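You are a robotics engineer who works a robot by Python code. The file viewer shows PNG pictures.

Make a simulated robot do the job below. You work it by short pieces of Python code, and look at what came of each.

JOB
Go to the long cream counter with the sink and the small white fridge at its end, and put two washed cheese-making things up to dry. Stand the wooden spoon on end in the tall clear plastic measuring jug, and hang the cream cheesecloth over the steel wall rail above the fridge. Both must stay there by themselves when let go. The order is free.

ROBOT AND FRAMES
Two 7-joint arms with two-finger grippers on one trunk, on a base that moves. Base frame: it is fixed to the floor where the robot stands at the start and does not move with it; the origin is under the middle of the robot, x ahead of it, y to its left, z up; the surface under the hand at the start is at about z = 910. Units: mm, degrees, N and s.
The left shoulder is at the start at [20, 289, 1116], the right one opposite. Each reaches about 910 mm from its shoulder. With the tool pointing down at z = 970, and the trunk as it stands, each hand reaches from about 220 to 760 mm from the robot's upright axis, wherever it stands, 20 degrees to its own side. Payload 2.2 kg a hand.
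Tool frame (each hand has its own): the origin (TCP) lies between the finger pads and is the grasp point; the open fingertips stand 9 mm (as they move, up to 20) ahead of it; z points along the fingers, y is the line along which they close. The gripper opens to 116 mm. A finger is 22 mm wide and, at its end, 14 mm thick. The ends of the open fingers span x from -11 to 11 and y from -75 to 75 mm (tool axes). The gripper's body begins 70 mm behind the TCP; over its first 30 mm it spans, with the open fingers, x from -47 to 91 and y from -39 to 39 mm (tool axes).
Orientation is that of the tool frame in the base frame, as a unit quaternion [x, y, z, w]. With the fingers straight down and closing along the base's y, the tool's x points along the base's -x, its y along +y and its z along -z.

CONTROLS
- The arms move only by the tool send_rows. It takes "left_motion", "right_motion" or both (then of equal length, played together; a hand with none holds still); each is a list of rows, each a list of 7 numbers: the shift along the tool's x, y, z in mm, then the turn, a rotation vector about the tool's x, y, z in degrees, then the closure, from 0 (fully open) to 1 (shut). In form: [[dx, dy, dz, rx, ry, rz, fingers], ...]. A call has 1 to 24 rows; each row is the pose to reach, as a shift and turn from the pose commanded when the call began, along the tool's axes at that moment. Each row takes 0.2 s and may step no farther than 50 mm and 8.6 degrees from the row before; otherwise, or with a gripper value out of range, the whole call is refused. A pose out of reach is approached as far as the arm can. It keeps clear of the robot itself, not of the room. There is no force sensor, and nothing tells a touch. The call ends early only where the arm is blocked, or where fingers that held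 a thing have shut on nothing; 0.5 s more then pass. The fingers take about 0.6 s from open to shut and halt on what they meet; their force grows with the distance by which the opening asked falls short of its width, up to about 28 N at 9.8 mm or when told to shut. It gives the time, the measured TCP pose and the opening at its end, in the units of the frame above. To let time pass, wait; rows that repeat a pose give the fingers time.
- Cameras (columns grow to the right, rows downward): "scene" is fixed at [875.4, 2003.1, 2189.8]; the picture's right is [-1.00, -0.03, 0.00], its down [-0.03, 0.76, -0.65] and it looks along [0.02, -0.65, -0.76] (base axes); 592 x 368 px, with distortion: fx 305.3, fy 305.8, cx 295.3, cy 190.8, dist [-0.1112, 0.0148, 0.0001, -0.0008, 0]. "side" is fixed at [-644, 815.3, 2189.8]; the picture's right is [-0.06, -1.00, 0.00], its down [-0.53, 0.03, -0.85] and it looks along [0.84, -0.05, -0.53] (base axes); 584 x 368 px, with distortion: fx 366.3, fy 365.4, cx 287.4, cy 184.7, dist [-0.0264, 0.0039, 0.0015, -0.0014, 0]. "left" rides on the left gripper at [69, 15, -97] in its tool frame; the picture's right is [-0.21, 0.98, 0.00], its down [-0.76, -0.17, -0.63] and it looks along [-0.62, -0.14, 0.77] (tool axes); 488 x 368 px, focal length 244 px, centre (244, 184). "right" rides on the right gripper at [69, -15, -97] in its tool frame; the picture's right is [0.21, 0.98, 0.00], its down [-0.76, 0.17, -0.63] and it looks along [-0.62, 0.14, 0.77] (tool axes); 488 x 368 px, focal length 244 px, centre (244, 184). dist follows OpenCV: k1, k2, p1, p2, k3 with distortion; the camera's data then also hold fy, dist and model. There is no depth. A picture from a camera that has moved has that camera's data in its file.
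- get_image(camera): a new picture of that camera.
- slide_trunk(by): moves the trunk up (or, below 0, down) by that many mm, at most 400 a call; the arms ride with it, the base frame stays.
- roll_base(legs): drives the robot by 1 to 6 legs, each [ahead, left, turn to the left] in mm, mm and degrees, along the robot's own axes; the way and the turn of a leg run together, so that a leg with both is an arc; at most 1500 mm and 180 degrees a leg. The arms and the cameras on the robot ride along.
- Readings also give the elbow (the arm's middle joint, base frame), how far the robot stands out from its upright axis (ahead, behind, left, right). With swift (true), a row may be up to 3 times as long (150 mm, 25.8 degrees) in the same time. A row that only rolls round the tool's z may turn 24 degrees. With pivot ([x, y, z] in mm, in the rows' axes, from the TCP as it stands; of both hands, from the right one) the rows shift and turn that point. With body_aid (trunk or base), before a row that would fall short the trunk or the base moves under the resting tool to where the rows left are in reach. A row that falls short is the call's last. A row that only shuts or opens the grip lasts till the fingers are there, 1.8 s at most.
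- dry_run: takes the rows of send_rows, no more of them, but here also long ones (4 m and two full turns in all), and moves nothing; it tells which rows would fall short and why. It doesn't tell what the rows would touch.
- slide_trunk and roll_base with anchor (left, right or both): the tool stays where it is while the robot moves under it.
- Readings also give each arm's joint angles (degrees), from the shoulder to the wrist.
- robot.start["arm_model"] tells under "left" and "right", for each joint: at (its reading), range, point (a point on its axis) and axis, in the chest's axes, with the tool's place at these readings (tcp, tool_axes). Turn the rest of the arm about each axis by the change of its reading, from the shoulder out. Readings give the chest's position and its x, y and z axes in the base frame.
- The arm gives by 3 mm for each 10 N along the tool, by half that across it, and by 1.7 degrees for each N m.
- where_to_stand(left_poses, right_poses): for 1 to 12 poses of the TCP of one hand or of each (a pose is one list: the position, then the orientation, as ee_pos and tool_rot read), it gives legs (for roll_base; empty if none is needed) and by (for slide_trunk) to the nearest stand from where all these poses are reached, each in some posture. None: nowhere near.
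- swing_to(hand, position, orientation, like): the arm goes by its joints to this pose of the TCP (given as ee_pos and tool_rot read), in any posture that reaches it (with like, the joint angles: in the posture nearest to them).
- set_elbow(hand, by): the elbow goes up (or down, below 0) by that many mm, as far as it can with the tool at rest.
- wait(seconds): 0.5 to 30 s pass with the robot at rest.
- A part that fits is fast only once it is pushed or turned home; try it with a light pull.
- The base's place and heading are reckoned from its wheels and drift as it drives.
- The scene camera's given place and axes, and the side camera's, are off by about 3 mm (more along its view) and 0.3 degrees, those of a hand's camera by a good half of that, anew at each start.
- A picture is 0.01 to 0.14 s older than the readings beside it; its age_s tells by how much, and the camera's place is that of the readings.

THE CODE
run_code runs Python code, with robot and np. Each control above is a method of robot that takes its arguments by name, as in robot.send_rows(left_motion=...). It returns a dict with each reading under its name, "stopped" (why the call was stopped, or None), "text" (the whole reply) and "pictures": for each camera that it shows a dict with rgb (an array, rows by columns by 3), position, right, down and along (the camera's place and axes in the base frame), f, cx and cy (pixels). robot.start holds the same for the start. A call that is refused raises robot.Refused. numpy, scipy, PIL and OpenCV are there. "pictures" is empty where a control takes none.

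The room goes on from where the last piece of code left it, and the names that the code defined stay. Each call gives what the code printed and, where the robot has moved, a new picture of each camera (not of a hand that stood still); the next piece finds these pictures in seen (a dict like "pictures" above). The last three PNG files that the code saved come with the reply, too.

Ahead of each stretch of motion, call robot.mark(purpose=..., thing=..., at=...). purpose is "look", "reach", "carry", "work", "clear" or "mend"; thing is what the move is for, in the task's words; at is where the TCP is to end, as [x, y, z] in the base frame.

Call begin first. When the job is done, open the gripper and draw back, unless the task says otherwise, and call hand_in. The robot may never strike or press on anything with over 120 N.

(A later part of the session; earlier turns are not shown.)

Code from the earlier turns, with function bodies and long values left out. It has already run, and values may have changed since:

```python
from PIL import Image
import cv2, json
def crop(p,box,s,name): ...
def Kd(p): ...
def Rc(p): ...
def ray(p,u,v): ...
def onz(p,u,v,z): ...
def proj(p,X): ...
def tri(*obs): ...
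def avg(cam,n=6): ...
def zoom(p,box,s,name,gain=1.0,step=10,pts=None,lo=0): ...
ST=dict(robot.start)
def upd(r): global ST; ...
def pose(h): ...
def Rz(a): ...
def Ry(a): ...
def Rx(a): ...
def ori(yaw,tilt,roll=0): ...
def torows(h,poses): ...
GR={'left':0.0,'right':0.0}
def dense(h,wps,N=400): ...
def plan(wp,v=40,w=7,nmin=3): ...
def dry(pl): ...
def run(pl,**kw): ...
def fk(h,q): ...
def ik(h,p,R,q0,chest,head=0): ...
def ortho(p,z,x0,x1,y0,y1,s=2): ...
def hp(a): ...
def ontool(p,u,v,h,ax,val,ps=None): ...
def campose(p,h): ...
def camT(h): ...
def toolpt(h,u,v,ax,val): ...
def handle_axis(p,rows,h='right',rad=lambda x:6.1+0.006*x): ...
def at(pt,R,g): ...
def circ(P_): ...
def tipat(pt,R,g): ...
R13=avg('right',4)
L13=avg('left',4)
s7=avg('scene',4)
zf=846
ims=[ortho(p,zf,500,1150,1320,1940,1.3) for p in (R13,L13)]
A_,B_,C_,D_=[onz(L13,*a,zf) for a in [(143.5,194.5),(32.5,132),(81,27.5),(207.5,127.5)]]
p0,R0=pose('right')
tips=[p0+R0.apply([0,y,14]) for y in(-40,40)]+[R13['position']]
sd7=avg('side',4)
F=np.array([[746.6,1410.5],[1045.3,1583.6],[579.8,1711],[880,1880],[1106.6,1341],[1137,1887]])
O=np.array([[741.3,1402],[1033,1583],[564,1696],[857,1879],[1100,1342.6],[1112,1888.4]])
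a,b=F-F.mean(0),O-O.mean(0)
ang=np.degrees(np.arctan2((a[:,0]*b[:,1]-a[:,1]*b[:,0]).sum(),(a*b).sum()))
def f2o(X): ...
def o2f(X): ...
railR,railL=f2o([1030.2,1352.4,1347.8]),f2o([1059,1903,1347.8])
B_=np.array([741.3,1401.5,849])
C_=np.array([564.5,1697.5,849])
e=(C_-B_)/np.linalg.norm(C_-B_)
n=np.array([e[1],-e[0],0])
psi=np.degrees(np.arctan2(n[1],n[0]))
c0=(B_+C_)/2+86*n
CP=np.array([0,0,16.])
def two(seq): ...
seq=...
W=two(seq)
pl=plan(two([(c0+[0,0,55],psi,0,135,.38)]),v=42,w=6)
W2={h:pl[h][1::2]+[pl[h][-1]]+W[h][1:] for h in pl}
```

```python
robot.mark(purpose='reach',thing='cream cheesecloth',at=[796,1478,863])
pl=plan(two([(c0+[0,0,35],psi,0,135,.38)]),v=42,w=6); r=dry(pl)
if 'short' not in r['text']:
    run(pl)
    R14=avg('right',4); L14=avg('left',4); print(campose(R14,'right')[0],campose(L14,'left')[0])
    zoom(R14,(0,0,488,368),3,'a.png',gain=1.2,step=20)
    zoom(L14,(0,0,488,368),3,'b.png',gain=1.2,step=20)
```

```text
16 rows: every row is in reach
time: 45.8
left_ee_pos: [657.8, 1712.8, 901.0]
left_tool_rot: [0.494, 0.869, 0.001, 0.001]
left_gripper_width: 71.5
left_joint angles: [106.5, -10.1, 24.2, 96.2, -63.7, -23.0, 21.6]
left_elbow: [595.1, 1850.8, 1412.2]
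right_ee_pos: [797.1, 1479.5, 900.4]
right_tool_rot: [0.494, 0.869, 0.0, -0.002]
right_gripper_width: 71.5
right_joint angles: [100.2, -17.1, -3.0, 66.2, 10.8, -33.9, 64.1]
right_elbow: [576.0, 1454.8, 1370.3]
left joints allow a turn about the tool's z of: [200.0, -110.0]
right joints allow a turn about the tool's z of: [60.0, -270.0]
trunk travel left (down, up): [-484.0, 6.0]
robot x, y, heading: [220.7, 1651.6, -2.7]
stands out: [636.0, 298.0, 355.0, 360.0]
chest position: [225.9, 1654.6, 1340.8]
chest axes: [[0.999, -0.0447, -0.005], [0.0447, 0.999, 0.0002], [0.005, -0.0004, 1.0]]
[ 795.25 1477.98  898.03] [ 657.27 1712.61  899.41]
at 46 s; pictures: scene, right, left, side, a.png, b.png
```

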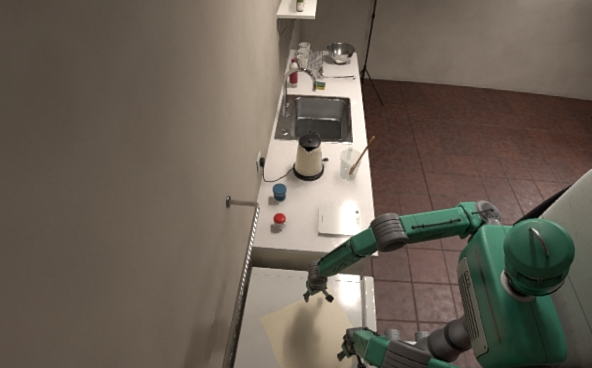

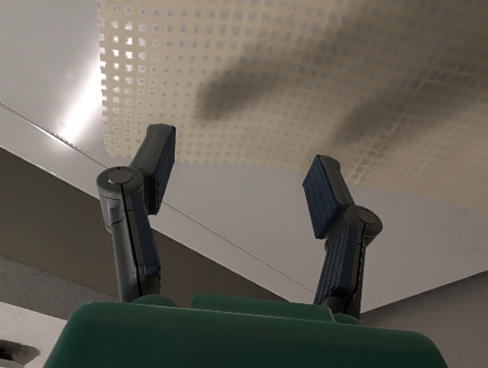

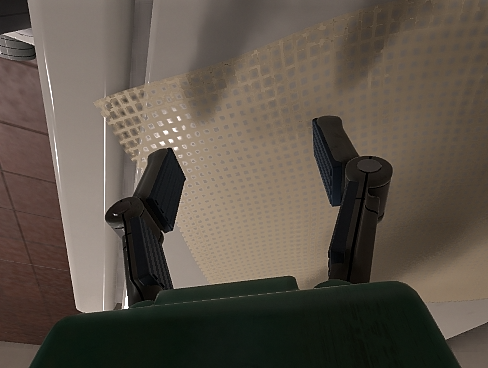

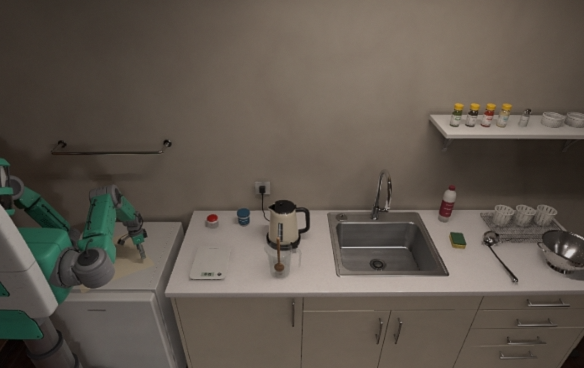

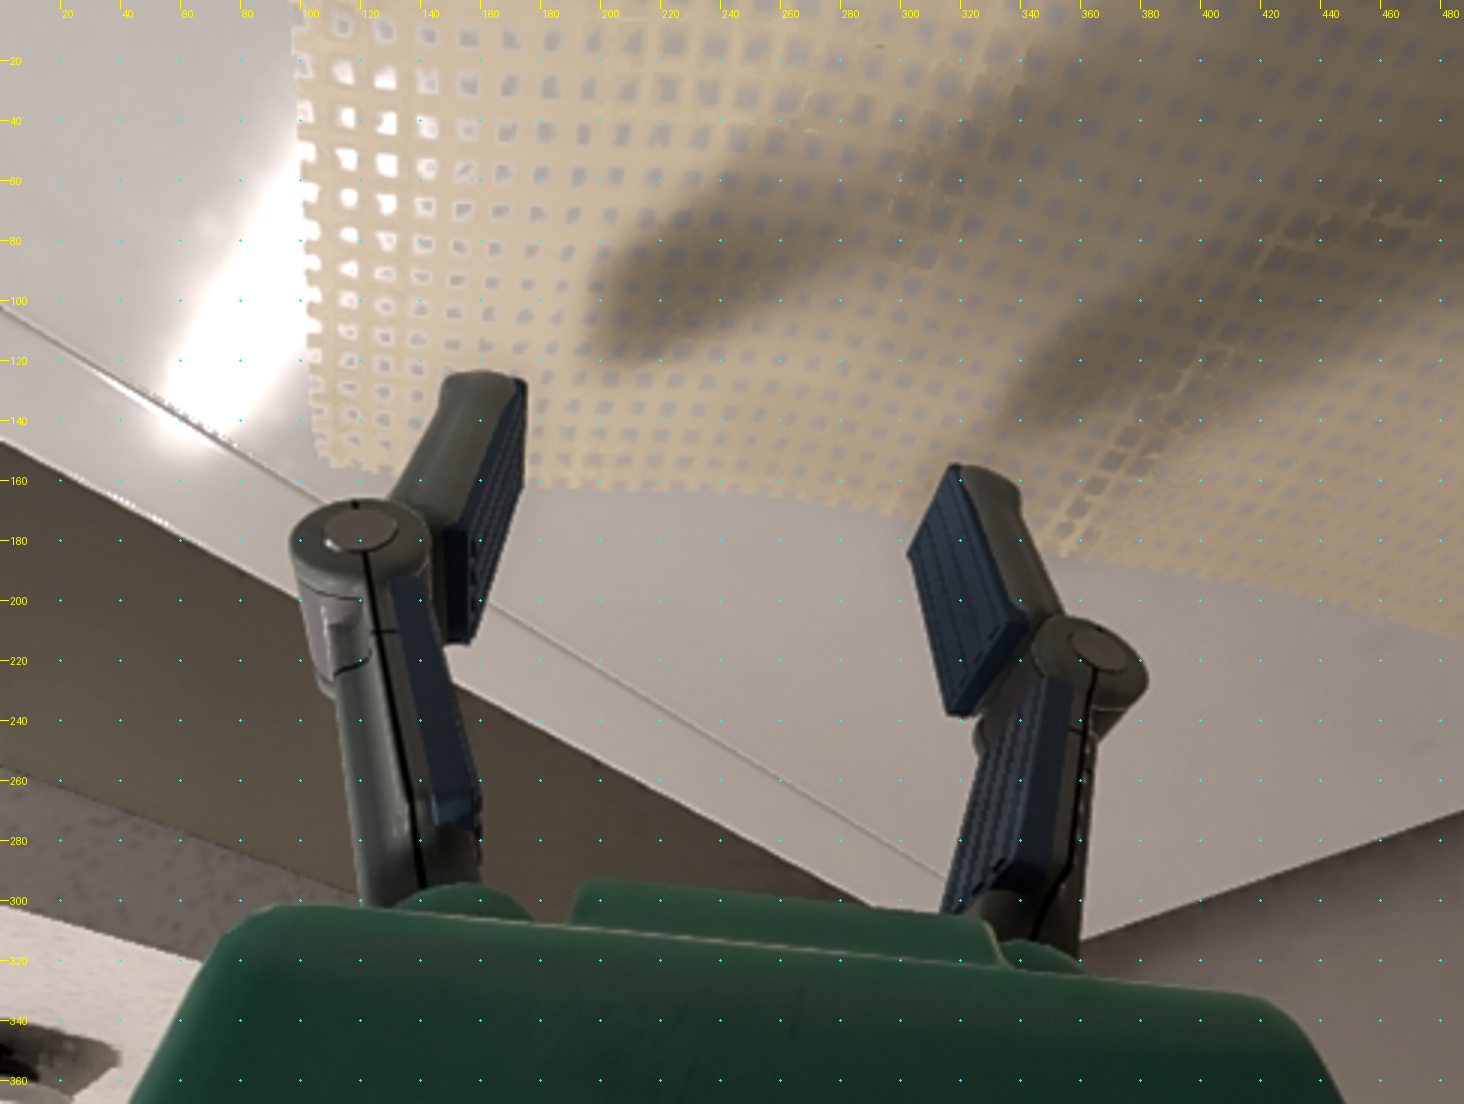

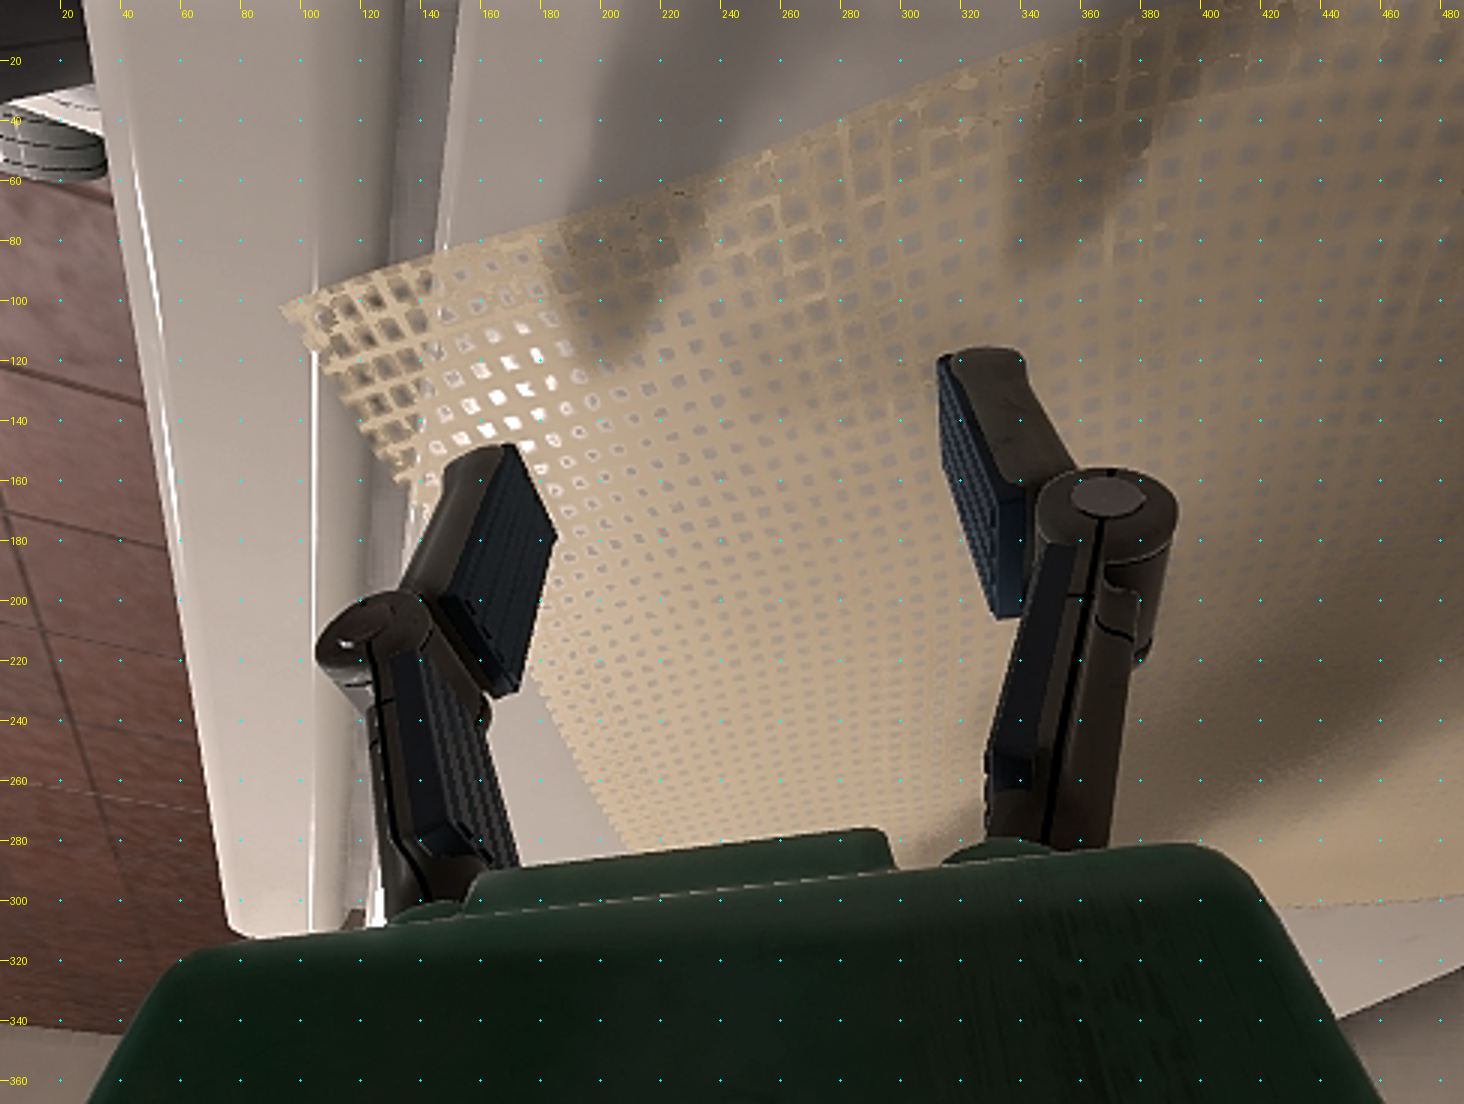

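```python
print('B',tri((R14,104.5,155),(R13,241,14),(L13,32.5,132)),onz(R14,104.5,155,848))
print('C',tri((L14,92,102),(L13,81,27.5)),onz(L14,92,102,848))
for z in (843,847,851):
    print(z,'right edge',onz(R14,0,146.5,z),onz(R14,290,302,z),'| R13',onz(R13,212,0,z),onz(R13,225,172.7,z))
    print('   back',onz(R14,360,313.5,z),onz(R14,488,270,z),'L14',onz(L14,488,322,z),' front',onz(L14,153,0,z),onz(L14,147.5,82,z),'| L13',onz(L13,176.5,17,z),onz(L13,0,71,z))
ims=[]
for p,h in((L14,'left'),(R14,'right')):
    P0,R0=campose(p,h); x0,x1,y0,y1=P0[0]-120,P0[0]+120,P0[1]-120,P0[1]+120
    im=np.clip(ortho(p,848,x0,x1,y0,y1,3)*1.3,0,255).astype(np.uint8)[:720,:720].copy()
    for s in(1,-1):
        q=np.array([P0+R0.apply([x,s*y,0]) for x,y in((-11,36),(11,36),(11,50),(-11,50))])
        cv2.polylines(im,[np.c_[(y1-q[:,1])*3,(x1-q[:,0])*3].astype(np.int32)],True,(255,0,0),2)
    ims.append(im)
Image.fromarray(np.hstack(ims)).save('a.png')
```

```text
B (array([ 740.4, 1403.5,  854.2]), [3.1, 1.1, 3.0]) [ 739.1  1393.72  848.  ]
C (array([ 563.9, 1696.8,  847.8]), [0.2, 0.2]) [ 563.96 1696.71  848.  ]
843 right edge [ 681.39 1344.87  843.  ] [1013.77 1334.6   843.  ] | R13 [ 719.88 1353.14  843.  ] [1102.51 1342.27  843.  ]
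   back [1111.98 1380.01  843.  ] [1116.77 1536.4   843.  ] L14 [1111.85 1519.87  843.  ]  front [ 593.57 1759.22  843.  ] [ 594.08 1717.63  843.  ] | L13 [ 600.06 1902.77  843.  ] [ 589.32 1447.43  843.  ]
847 right edge [ 683.13 1349.71  847.  ] [1006.77 1339.71  847.  ] | R13 [ 719.72 1353.56  847.  ] [1099.53 1342.77  847.  ]
   back [1102.41 1383.94  847.  ] [1107.07 1536.22  847.  ] L14 [1099.41 1526.64  847.  ]  front [ 594.64 1759.75  847.  ] [ 595.13 1719.25  847.  ] | L13 [ 599.97 1903.74  847.  ] [ 589.3 1451.3  847. ]
851 right edge [ 684.86 1354.56  851.  ] [ 999.78 1344.83  851.  ] | R13 [ 719.56 1353.98  851.  ] [1096.54 1343.27  851.  ]
   back [1092.83 1387.86  851.  ] [1097.37 1536.03  851.  ] L14 [1086.96 1533.41  851.  ]  front [ 595.71 1760.28  851.  ] [ 596.19 1720.86  851.  ] | L13 [ 599.88 1904.7   851.  ] [ 589.28 1455.17  851.  ]
at 46 s; pictures: a.png
```

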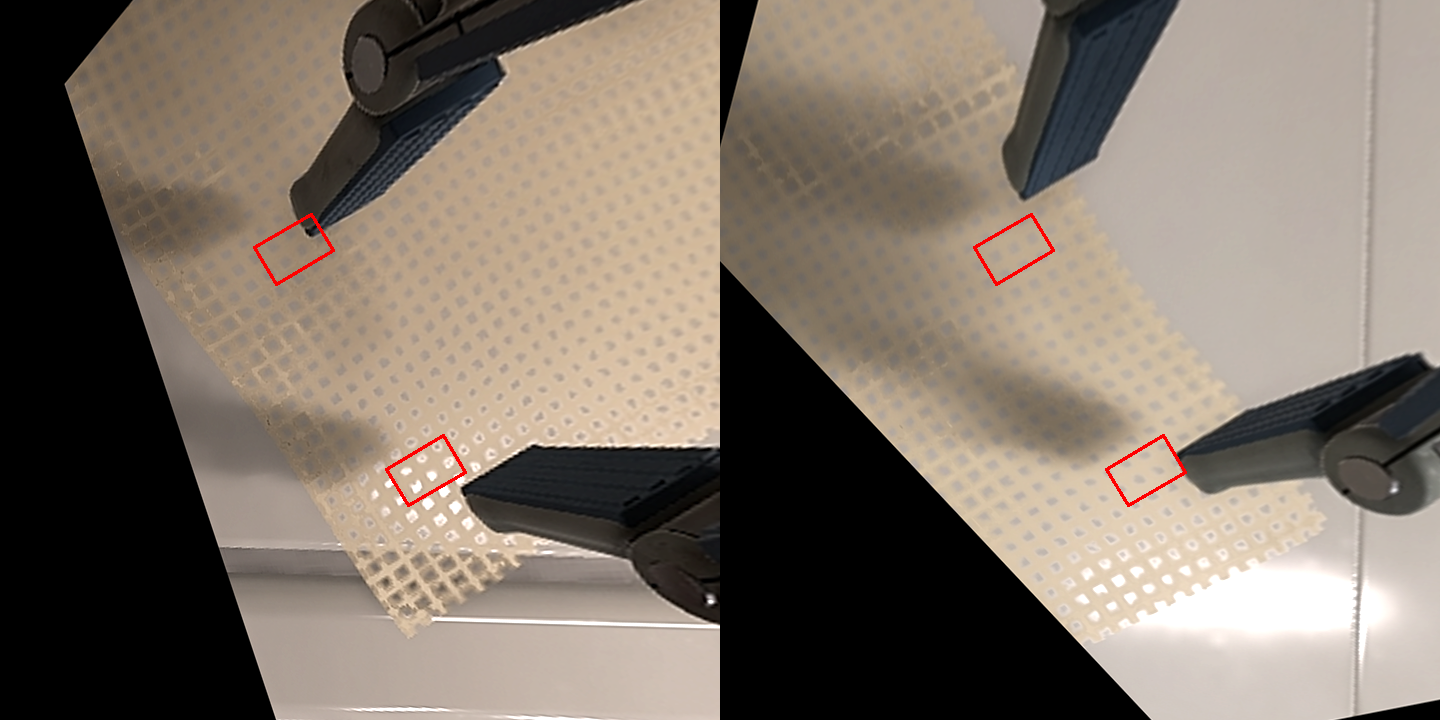

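```python
rows=[[0,0,z,0,0,0,g] for z,g in((10,.38),(22,.38),(31,.38),(35,.38),(36,.38),(36,.5),(35.5,.62),(35,.74),(35,.86),(35,1),(35,1))]
r=upd(robot.send_rows(left_motion=rows,right_motion=rows)); GR['left']=GR['right']=1.0; print(r['text'],r['stopped'])
R15=avg('right',3); L15=avg('left',3); print(campose(R15,'right')[0],campose(L15,'left')[0])
zoom(R15,(0,0,488,368),3,'a.png',gain=1.2,step=20)
zoom(L15,(0,0,488,368),3,'b.png',gain=1.2,step=20)
```

```text
time: 60.5
left_ee_pos: [657.0, 1709.9, 870.9]
left_tool_rot: [0.495, 0.869, -0.001, 0.005]
left_gripper_width: 2.6
left_joint angles: [102.0, -11.5, 22.1, 92.1, -63.8, -21.4, 21.1]
left_elbow: [600.5, 1840.9, 1386.1]
right_ee_pos: [798.3, 1479.1, 870.6]
right_tool_rot: [0.493, 0.87, -0.001, 0.003]
right_gripper_width: 3.1
right_joint angles: [94.9, -17.2, -4.7, 60.6, 10.3, -34.3, 64.7]
right_elbow: [578.9, 1453.6, 1339.3]
left joints allow a turn about the tool's z of: [200.0, -100.0]
right joints allow a turn about the tool's z of: [120.0, -270.0]
trunk travel left (down, up): [-484.0, 6.0]
robot x, y, heading: [220.7, 1651.6, -2.7]
stands out: [637.0, 298.0, 356.0, 360.0]
chest position: [223.0, 1653.3, 1340.7]
chest axes: [[0.999, -0.0447, -0.0021], [0.0447, 0.999, -0.0001], [0.0021, 0.0, 1.0]] None
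[ 796.34 1478.16  869.55] [ 656.53 1709.95  867.92]
at 61 s; pictures: scene, right, left, side, a.png, b.png
```

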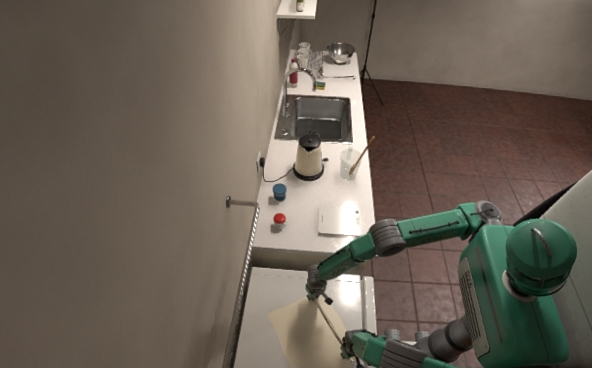

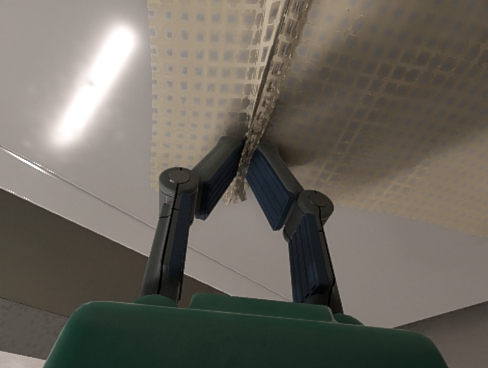

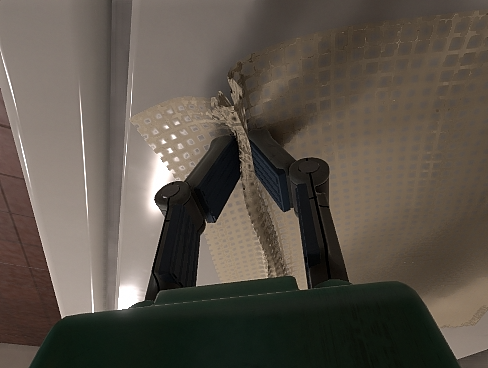

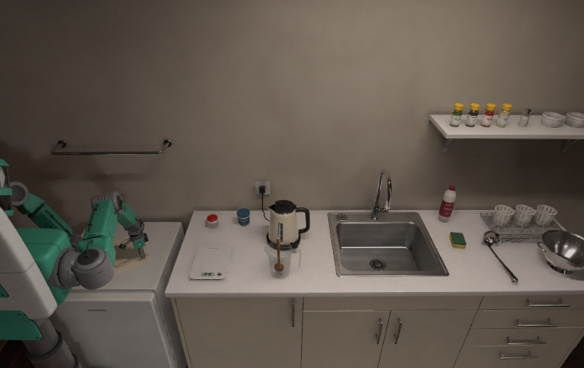

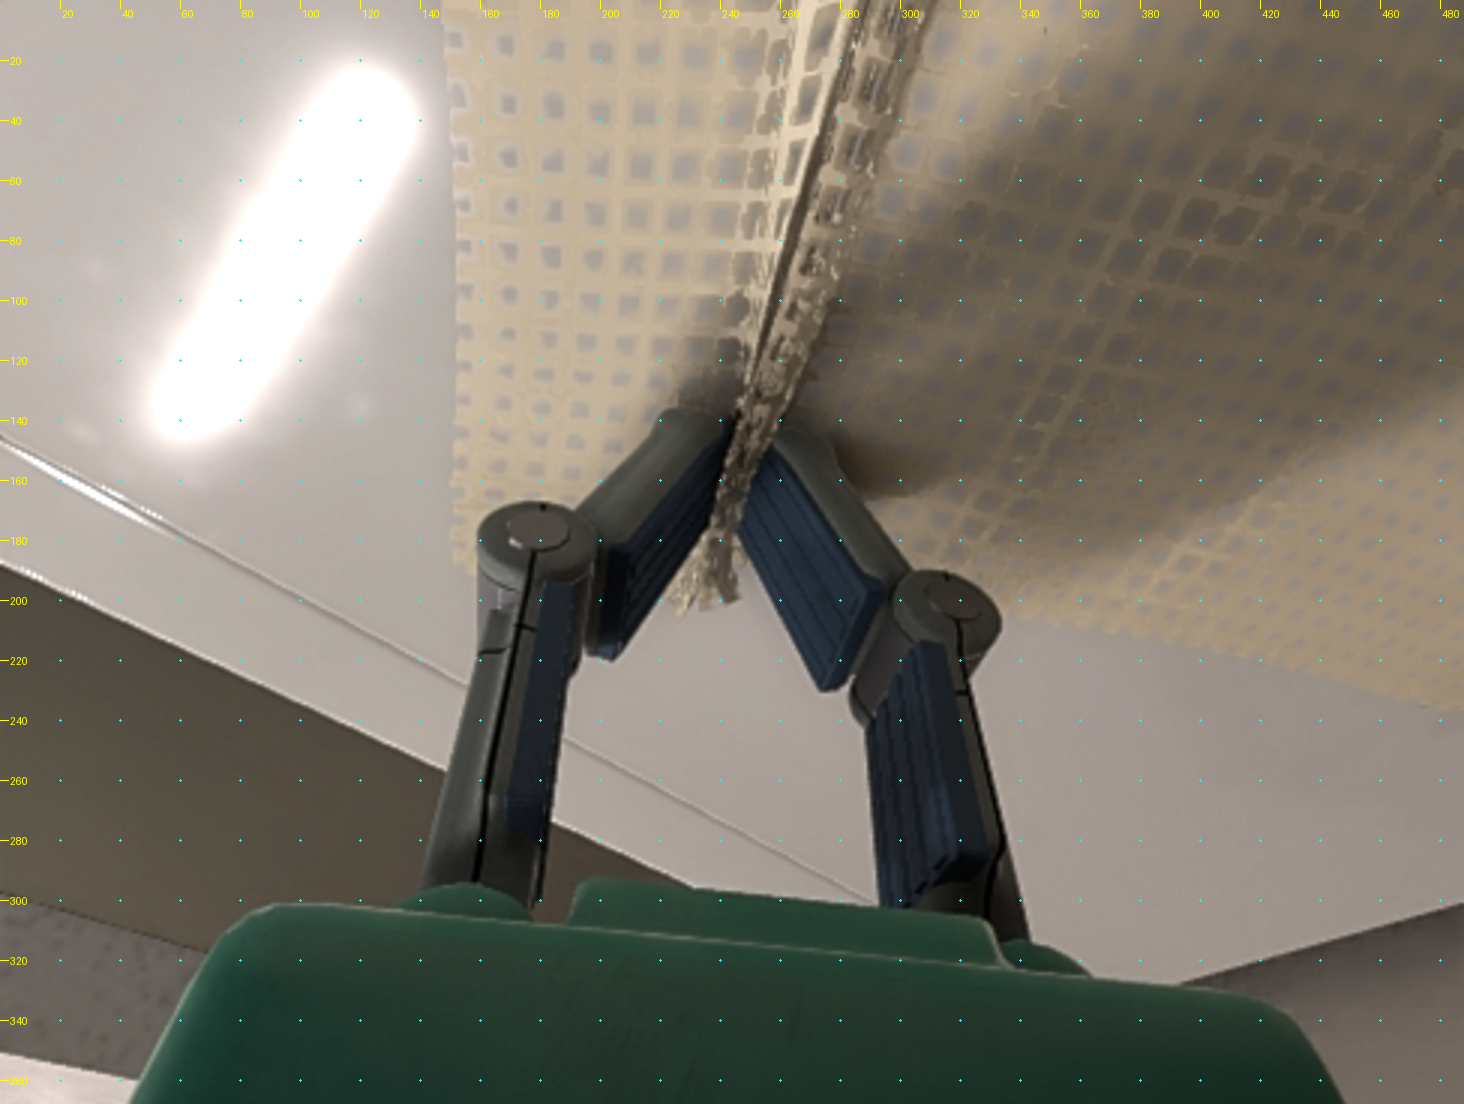

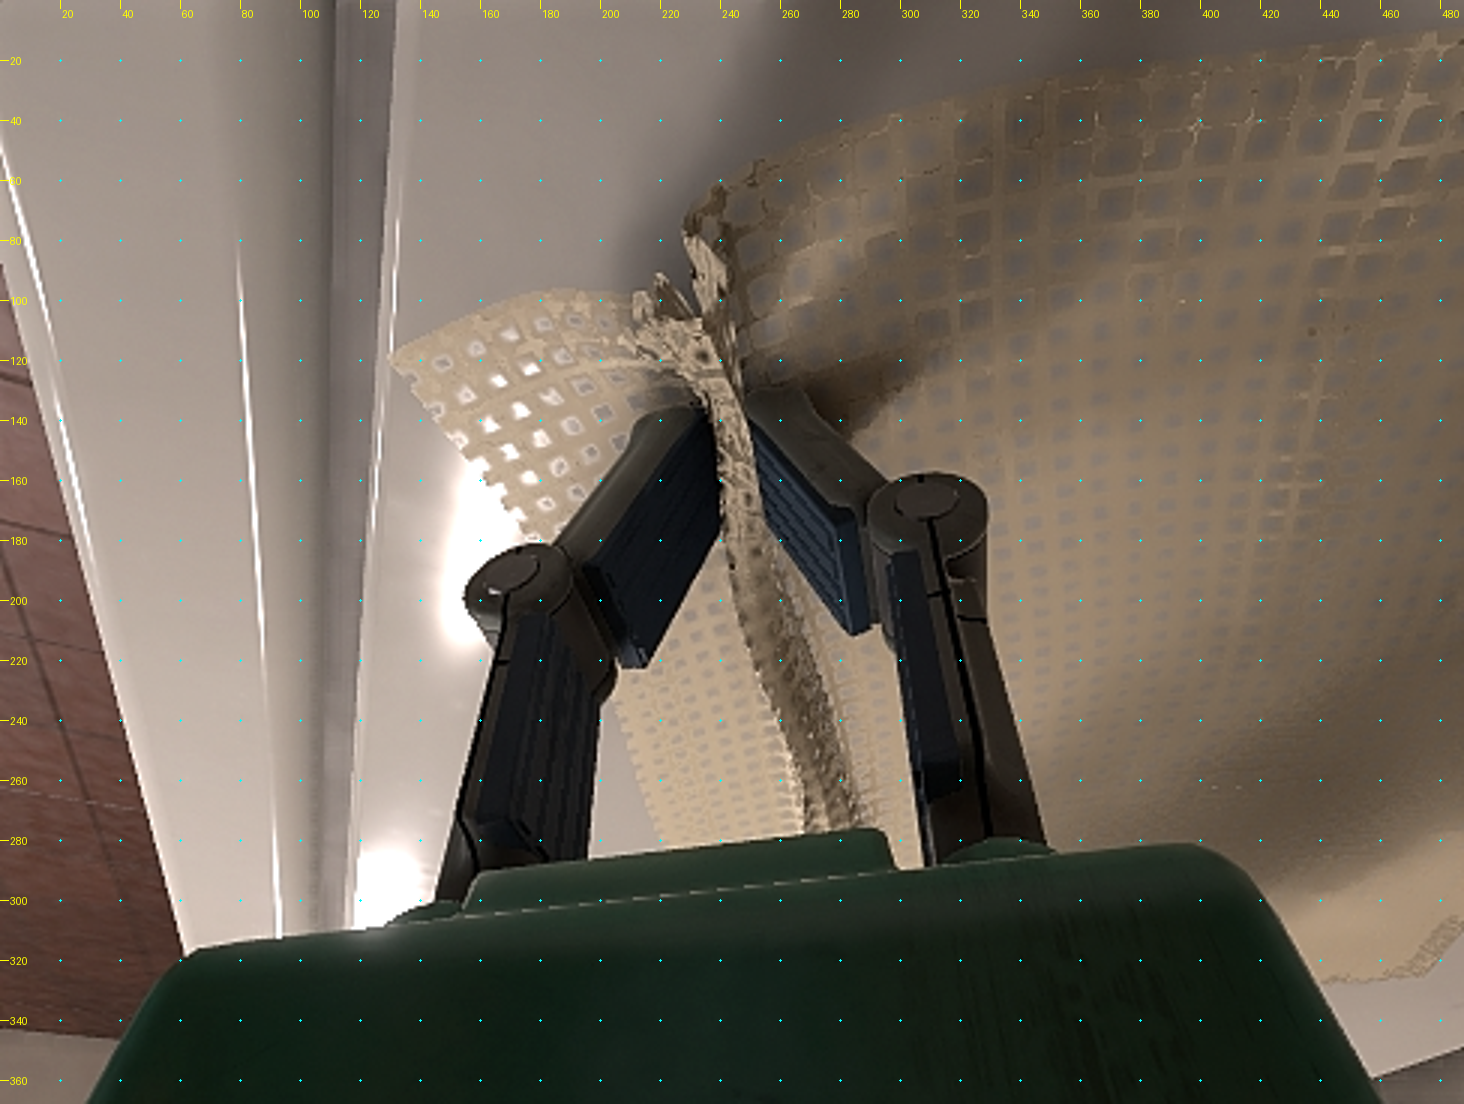

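```python
ST['left_ee_pos']=[657.2,1711.5,865]; ST['right_ee_pos']=[796.7,1478.7,864.3]
c1=(np.array(ST['left_ee_pos'])+ST['right_ee_pos'])/2-[0,0,16]
seq=[(c1+8*n+[0,0,70],psi,0,134,1),(c1+70*n+[0,0,310],20,12,132,1)]
pl=plan(two(seq),v=28,w=5); r=dry(pl)
if 'short' not in r['text']:
    robot.mark(purpose='carry',thing='cream cheesecloth',at=[975,1495,1340])
    run(pl)
    R16=avg('right',2); L16=avg('left',2); sd8=avg('side',2); s8=avg('scene',2)
    zoom(L16,(0,0,488,368),3,'a.png',gain=1.2,step=20)
    zoom(sd8,(40,120,200,290),6,'b.png',gain=2,step=20)
    zoom(s8,(210,190,420,368),5,'c.png',gain=1.4,step=20)
```

```text
14 rows: every row is in reach
time: 64.7
left_ee_pos: [740.7, 1752.9, 1174.8]
left_tool_rot: [0.568, 0.817, 0.086, 0.056]
left_gripper_width: 2.6
left_joint angles: [135.0, 6.0, 37.3, 101.8, -55.8, -48.0, -2.9]
left_elbow: [529.4, 1948.6, 1582.8]
right_ee_pos: [831.3, 1505.5, 1174.2]
right_tool_rot: [0.572, 0.814, 0.085, 0.057]
right_gripper_width: 2.7
right_joint angles: [134.2, -15.1, 5.6, 80.7, 12.2, -40.7, 74.5]
right_elbow: [504.9, 1454.5, 1563.6]
left joints allow a turn about the tool's z of: [180.0, -150.0]
right joints allow a turn about the tool's z of: [20.0, -290.0]
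trunk travel left (down, up): [-484.0, 6.0]
robot x, y, heading: [220.7, 1651.6, -2.7]
stands out: [648.0, 298.0, 377.0, 358.0]
chest position: [226.5, 1654.4, 1340.0]
chest axes: [[0.999, -0.0447, -0.0048], [0.0447, 0.999, -0.0005], [0.0048, 0.0002, 1.0]]
at 66 s; pictures: scene, right, left, side, a.png, b.png, c.png
```

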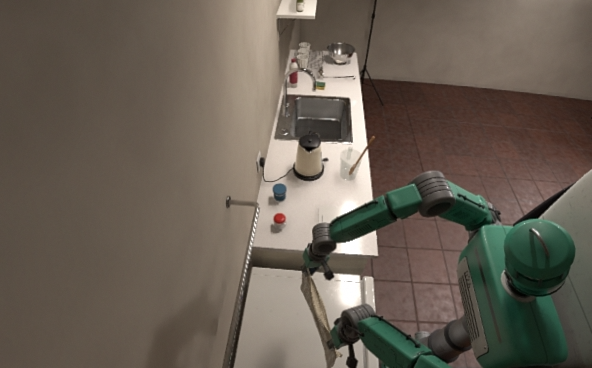

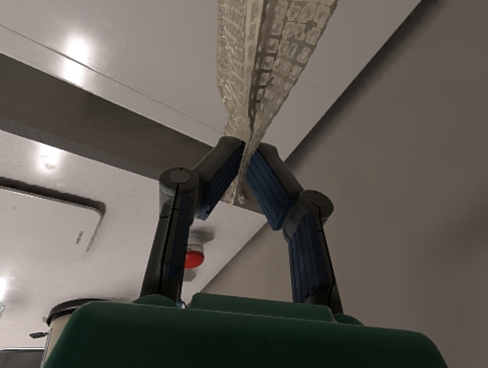

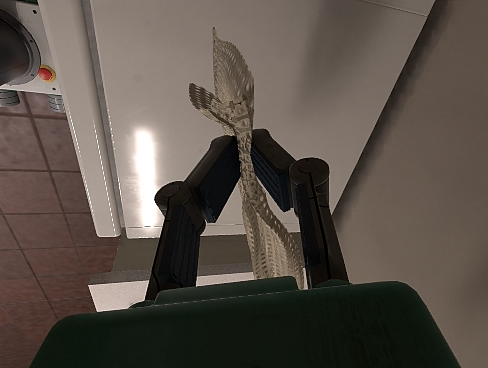

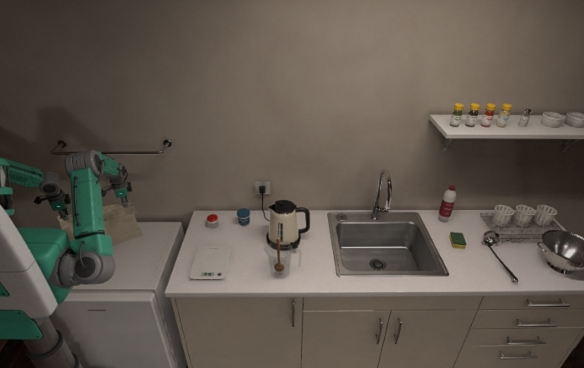

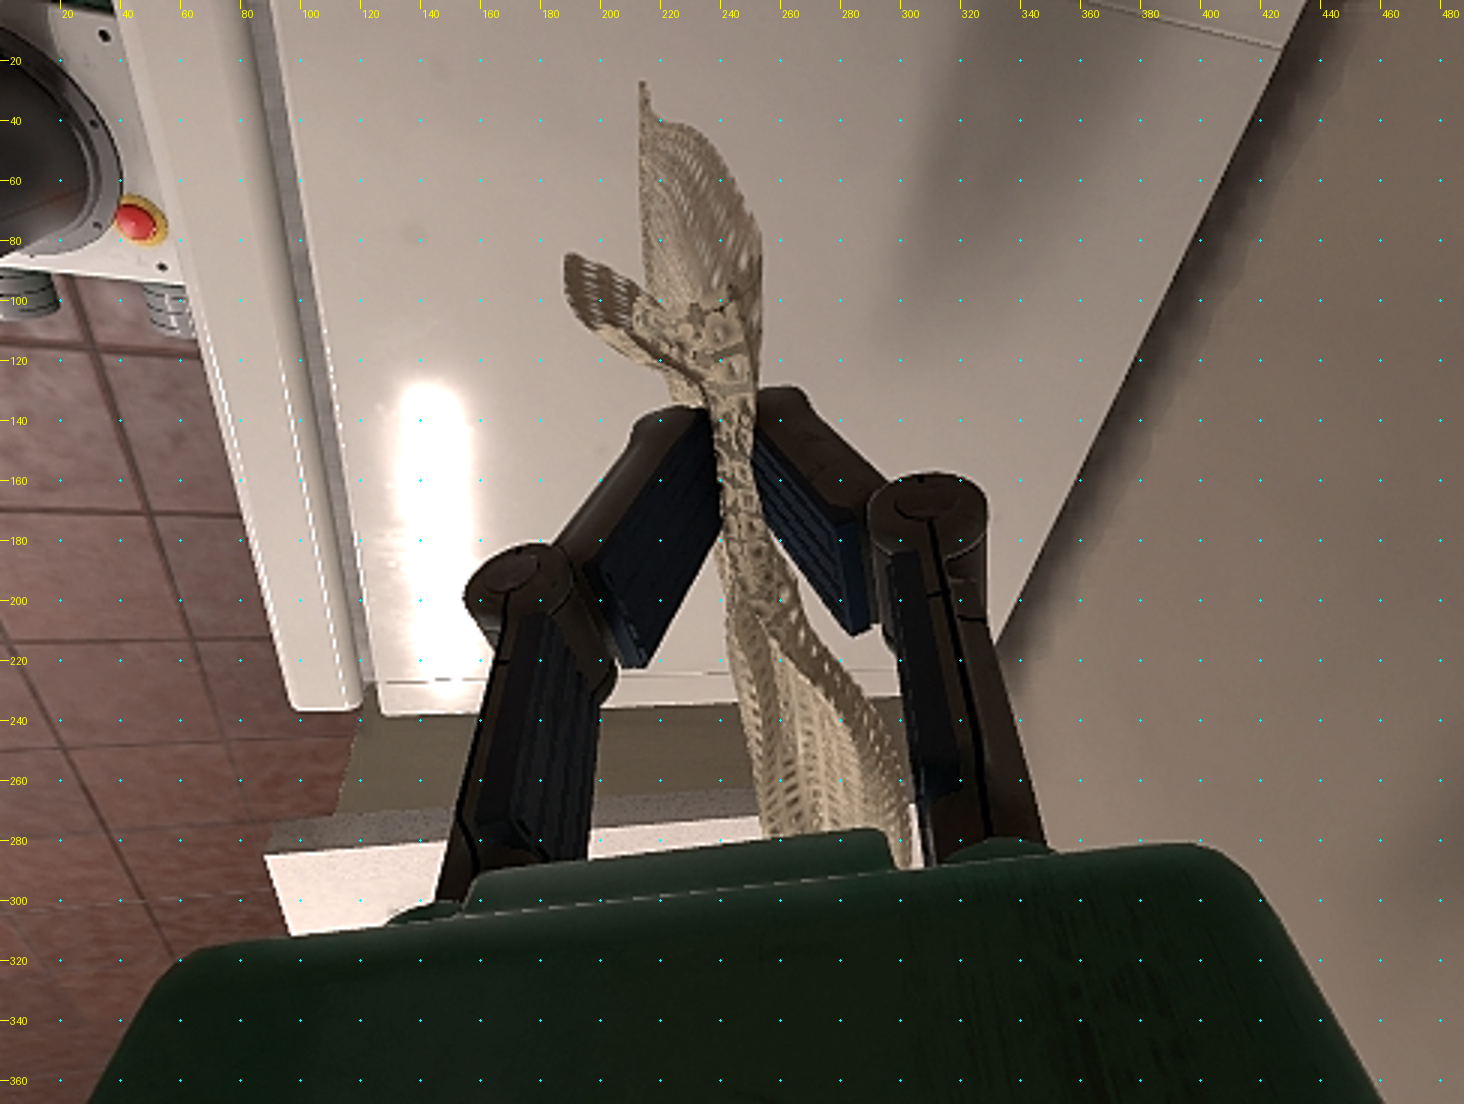

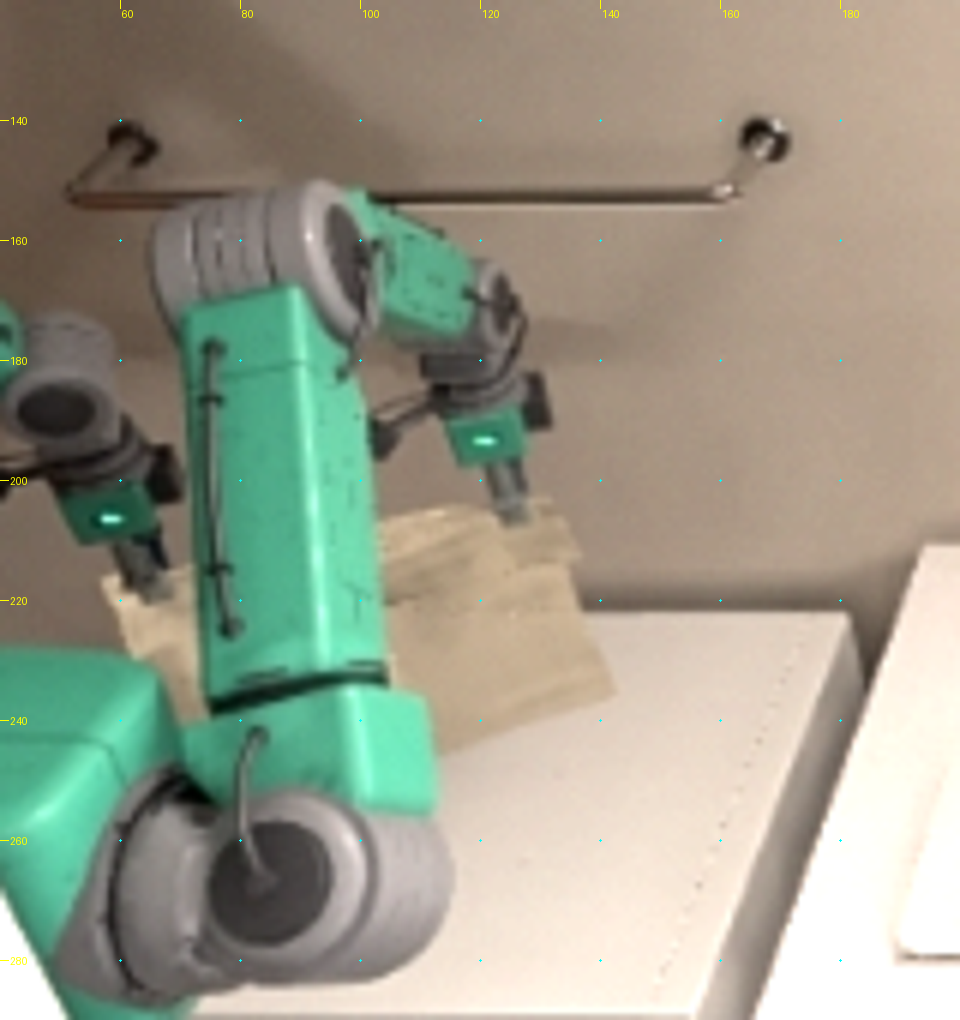

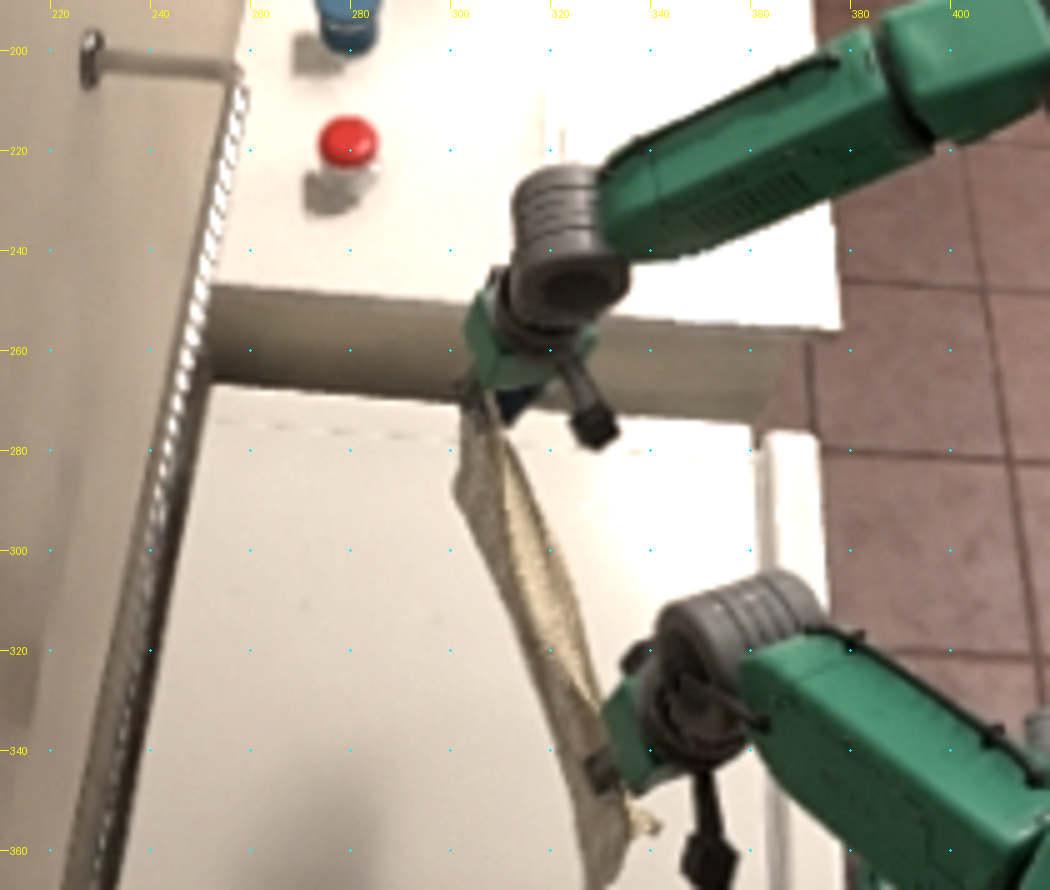

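```python
X,res=tri((sd8,143,235.3),(s8,301,288)); print('hem right',f2o(X),res)
def onplane(p,u,v,P0,nn):
    o,r_=ray(p,u,v); return o+r_*((np.array(P0)-o)@nn)/(r_@nn)
pr,Rr=pose('right'); pin=o2f(pr+Rr.apply(CP)); nn=Rz(20-ang).apply([1,0,0])
print('pinch',pin,'hem',onplane(sd8,143,235.3,pin,nn),onplane(sd8,113,245.5,pin,nn),'flap',onplane(sd8,137,212.5,pin,nn),'top',onplane(sd8,131,202.5,pin,nn))
seq=[([868,1629,1420],5,50,132,1),([950,1629,1598],-1.2,76,132,1),([1068,1627,1615],-1.2,88,132,1)]
pl=plan(two(seq),v=32,w=5); r=dry(pl)
print(np.array([p+R.apply(CP) for p,R,g in pl['right']]))
```

```text
hem right [ 860.05 1477.12  949.1 ] [2.5, 2.5]
pinch [ 845.04 1512.55 1156.54] hem [ 857.61 1474.26  959.12] [ 810.76 1617.    938.02] flap [ 857.92 1473.33 1105.82] top [ 853.44 1486.99 1170.25]
22 rows: every row is in reach
[[ 835.56 1506.2  1169.64]
 [ 838.19 1505.25 1191.87]
 [ 841.94 1504.01 1220.78]
 [ 846.1  1502.77 1249.7 ]
 [ 850.66 1501.57 1278.62]
 [ 855.64 1500.43 1307.53]
 [ 861.05 1499.4  1336.42]
 [ 866.82 1498.53 1364.78]
 [ 872.77 1497.89 1391.8 ]
 [ 878.86 1497.52 1417.39]
 [ 885.67 1497.4  1445.52]
 [ 892.87 1497.34 1474.41]
 [ 900.66 1497.33 1503.42]
 [ 909.44 1497.32 1532.29]
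 [ 919.95 1497.31 1560.58]
 [ 933.23 1497.23 1585.47]
 [ 948.2  1497.03 1598.32]
 [ 974.6  1496.83 1605.37]
 [1004.33 1496.36 1610.44]
 [1034.76 1495.73 1613.55]
 [1055.08 1495.27 1614.68]
 [1065.24 1495.03 1615.  ]]
at 66 s; pictures: scene, side
```

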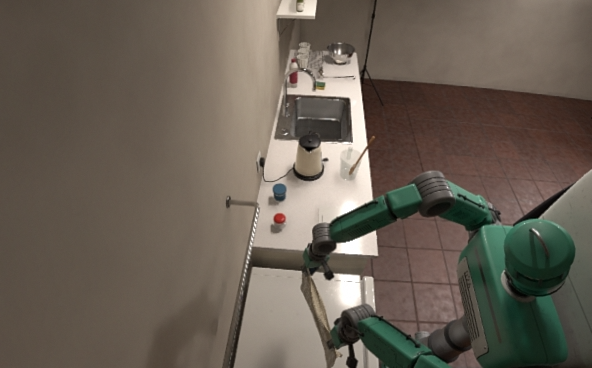

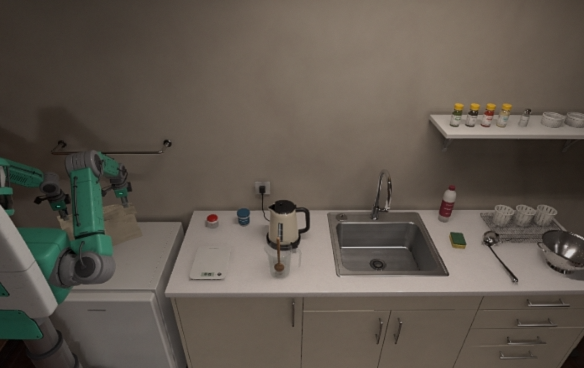

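```python
seq=[([868,1629,1420],5,48,132,1),([950,1629,1590],-1.2,74,132,1),([1068,1627,1606],-1.2,86,132,1)]
pl=plan(two(seq),v=32,w=5); r=dry(pl)
if 'short' not in r['text']:
    run(pl)
    R17=avg('right',1); L17=avg('left',1); sd9=avg('side',2); s9=avg('scene',1)
    zoom(L17,(0,0,488,368),3,'a.png',gain=1.2,step=20)
    zoom(sd9,(30,70,200,220),6,'b.png',gain=2,step=20)
    zoom(s9,(170,190,380,368),5,'c.png',gain=1.4,step=20)
```

```text
21 rows: every row is in reach
time: 72.6
left_ee_pos: [1055.9, 1757.0, 1608.7]
left_tool_rot: [0.524, 0.51, 0.477, 0.487]
left_gripper_width: 2.6
left_joint angles: [132.7, -3.1, 31.8, 40.8, -90.9, -25.5, -20.6]
left_elbow: [533.4, 1895.3, 1566.7]
right_ee_pos: [1048.7, 1494.2, 1607.1]
right_tool_rot: [0.523, 0.512, 0.478, 0.486]
right_gripper_width: 2.7
right_joint angles: [134.0, -14.2, 0.3, 37.6, -37.7, -13.5, 137.2]
right_elbow: [504.1, 1442.1, 1565.5]
left joints allow a turn about the tool's z of: [150.0, -190.0]
right joints allow a turn about the tool's z of: [50.0, -320.0]
trunk travel left (down, up): [-484.0, 6.0]
robot x, y, heading: [220.7, 1651.6, -2.7]
stands out: [857.0, 298.0, 353.0, 358.0]
chest position: [227.5, 1655.1, 1339.5]
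chest axes: [[0.999, -0.0447, -0.0052], [0.0447, 0.999, -0.0003], [0.0052, 0.0001, 1.0]]
at 74 s; pictures: scene, right, left, side, a.png, b.png, c.png
```

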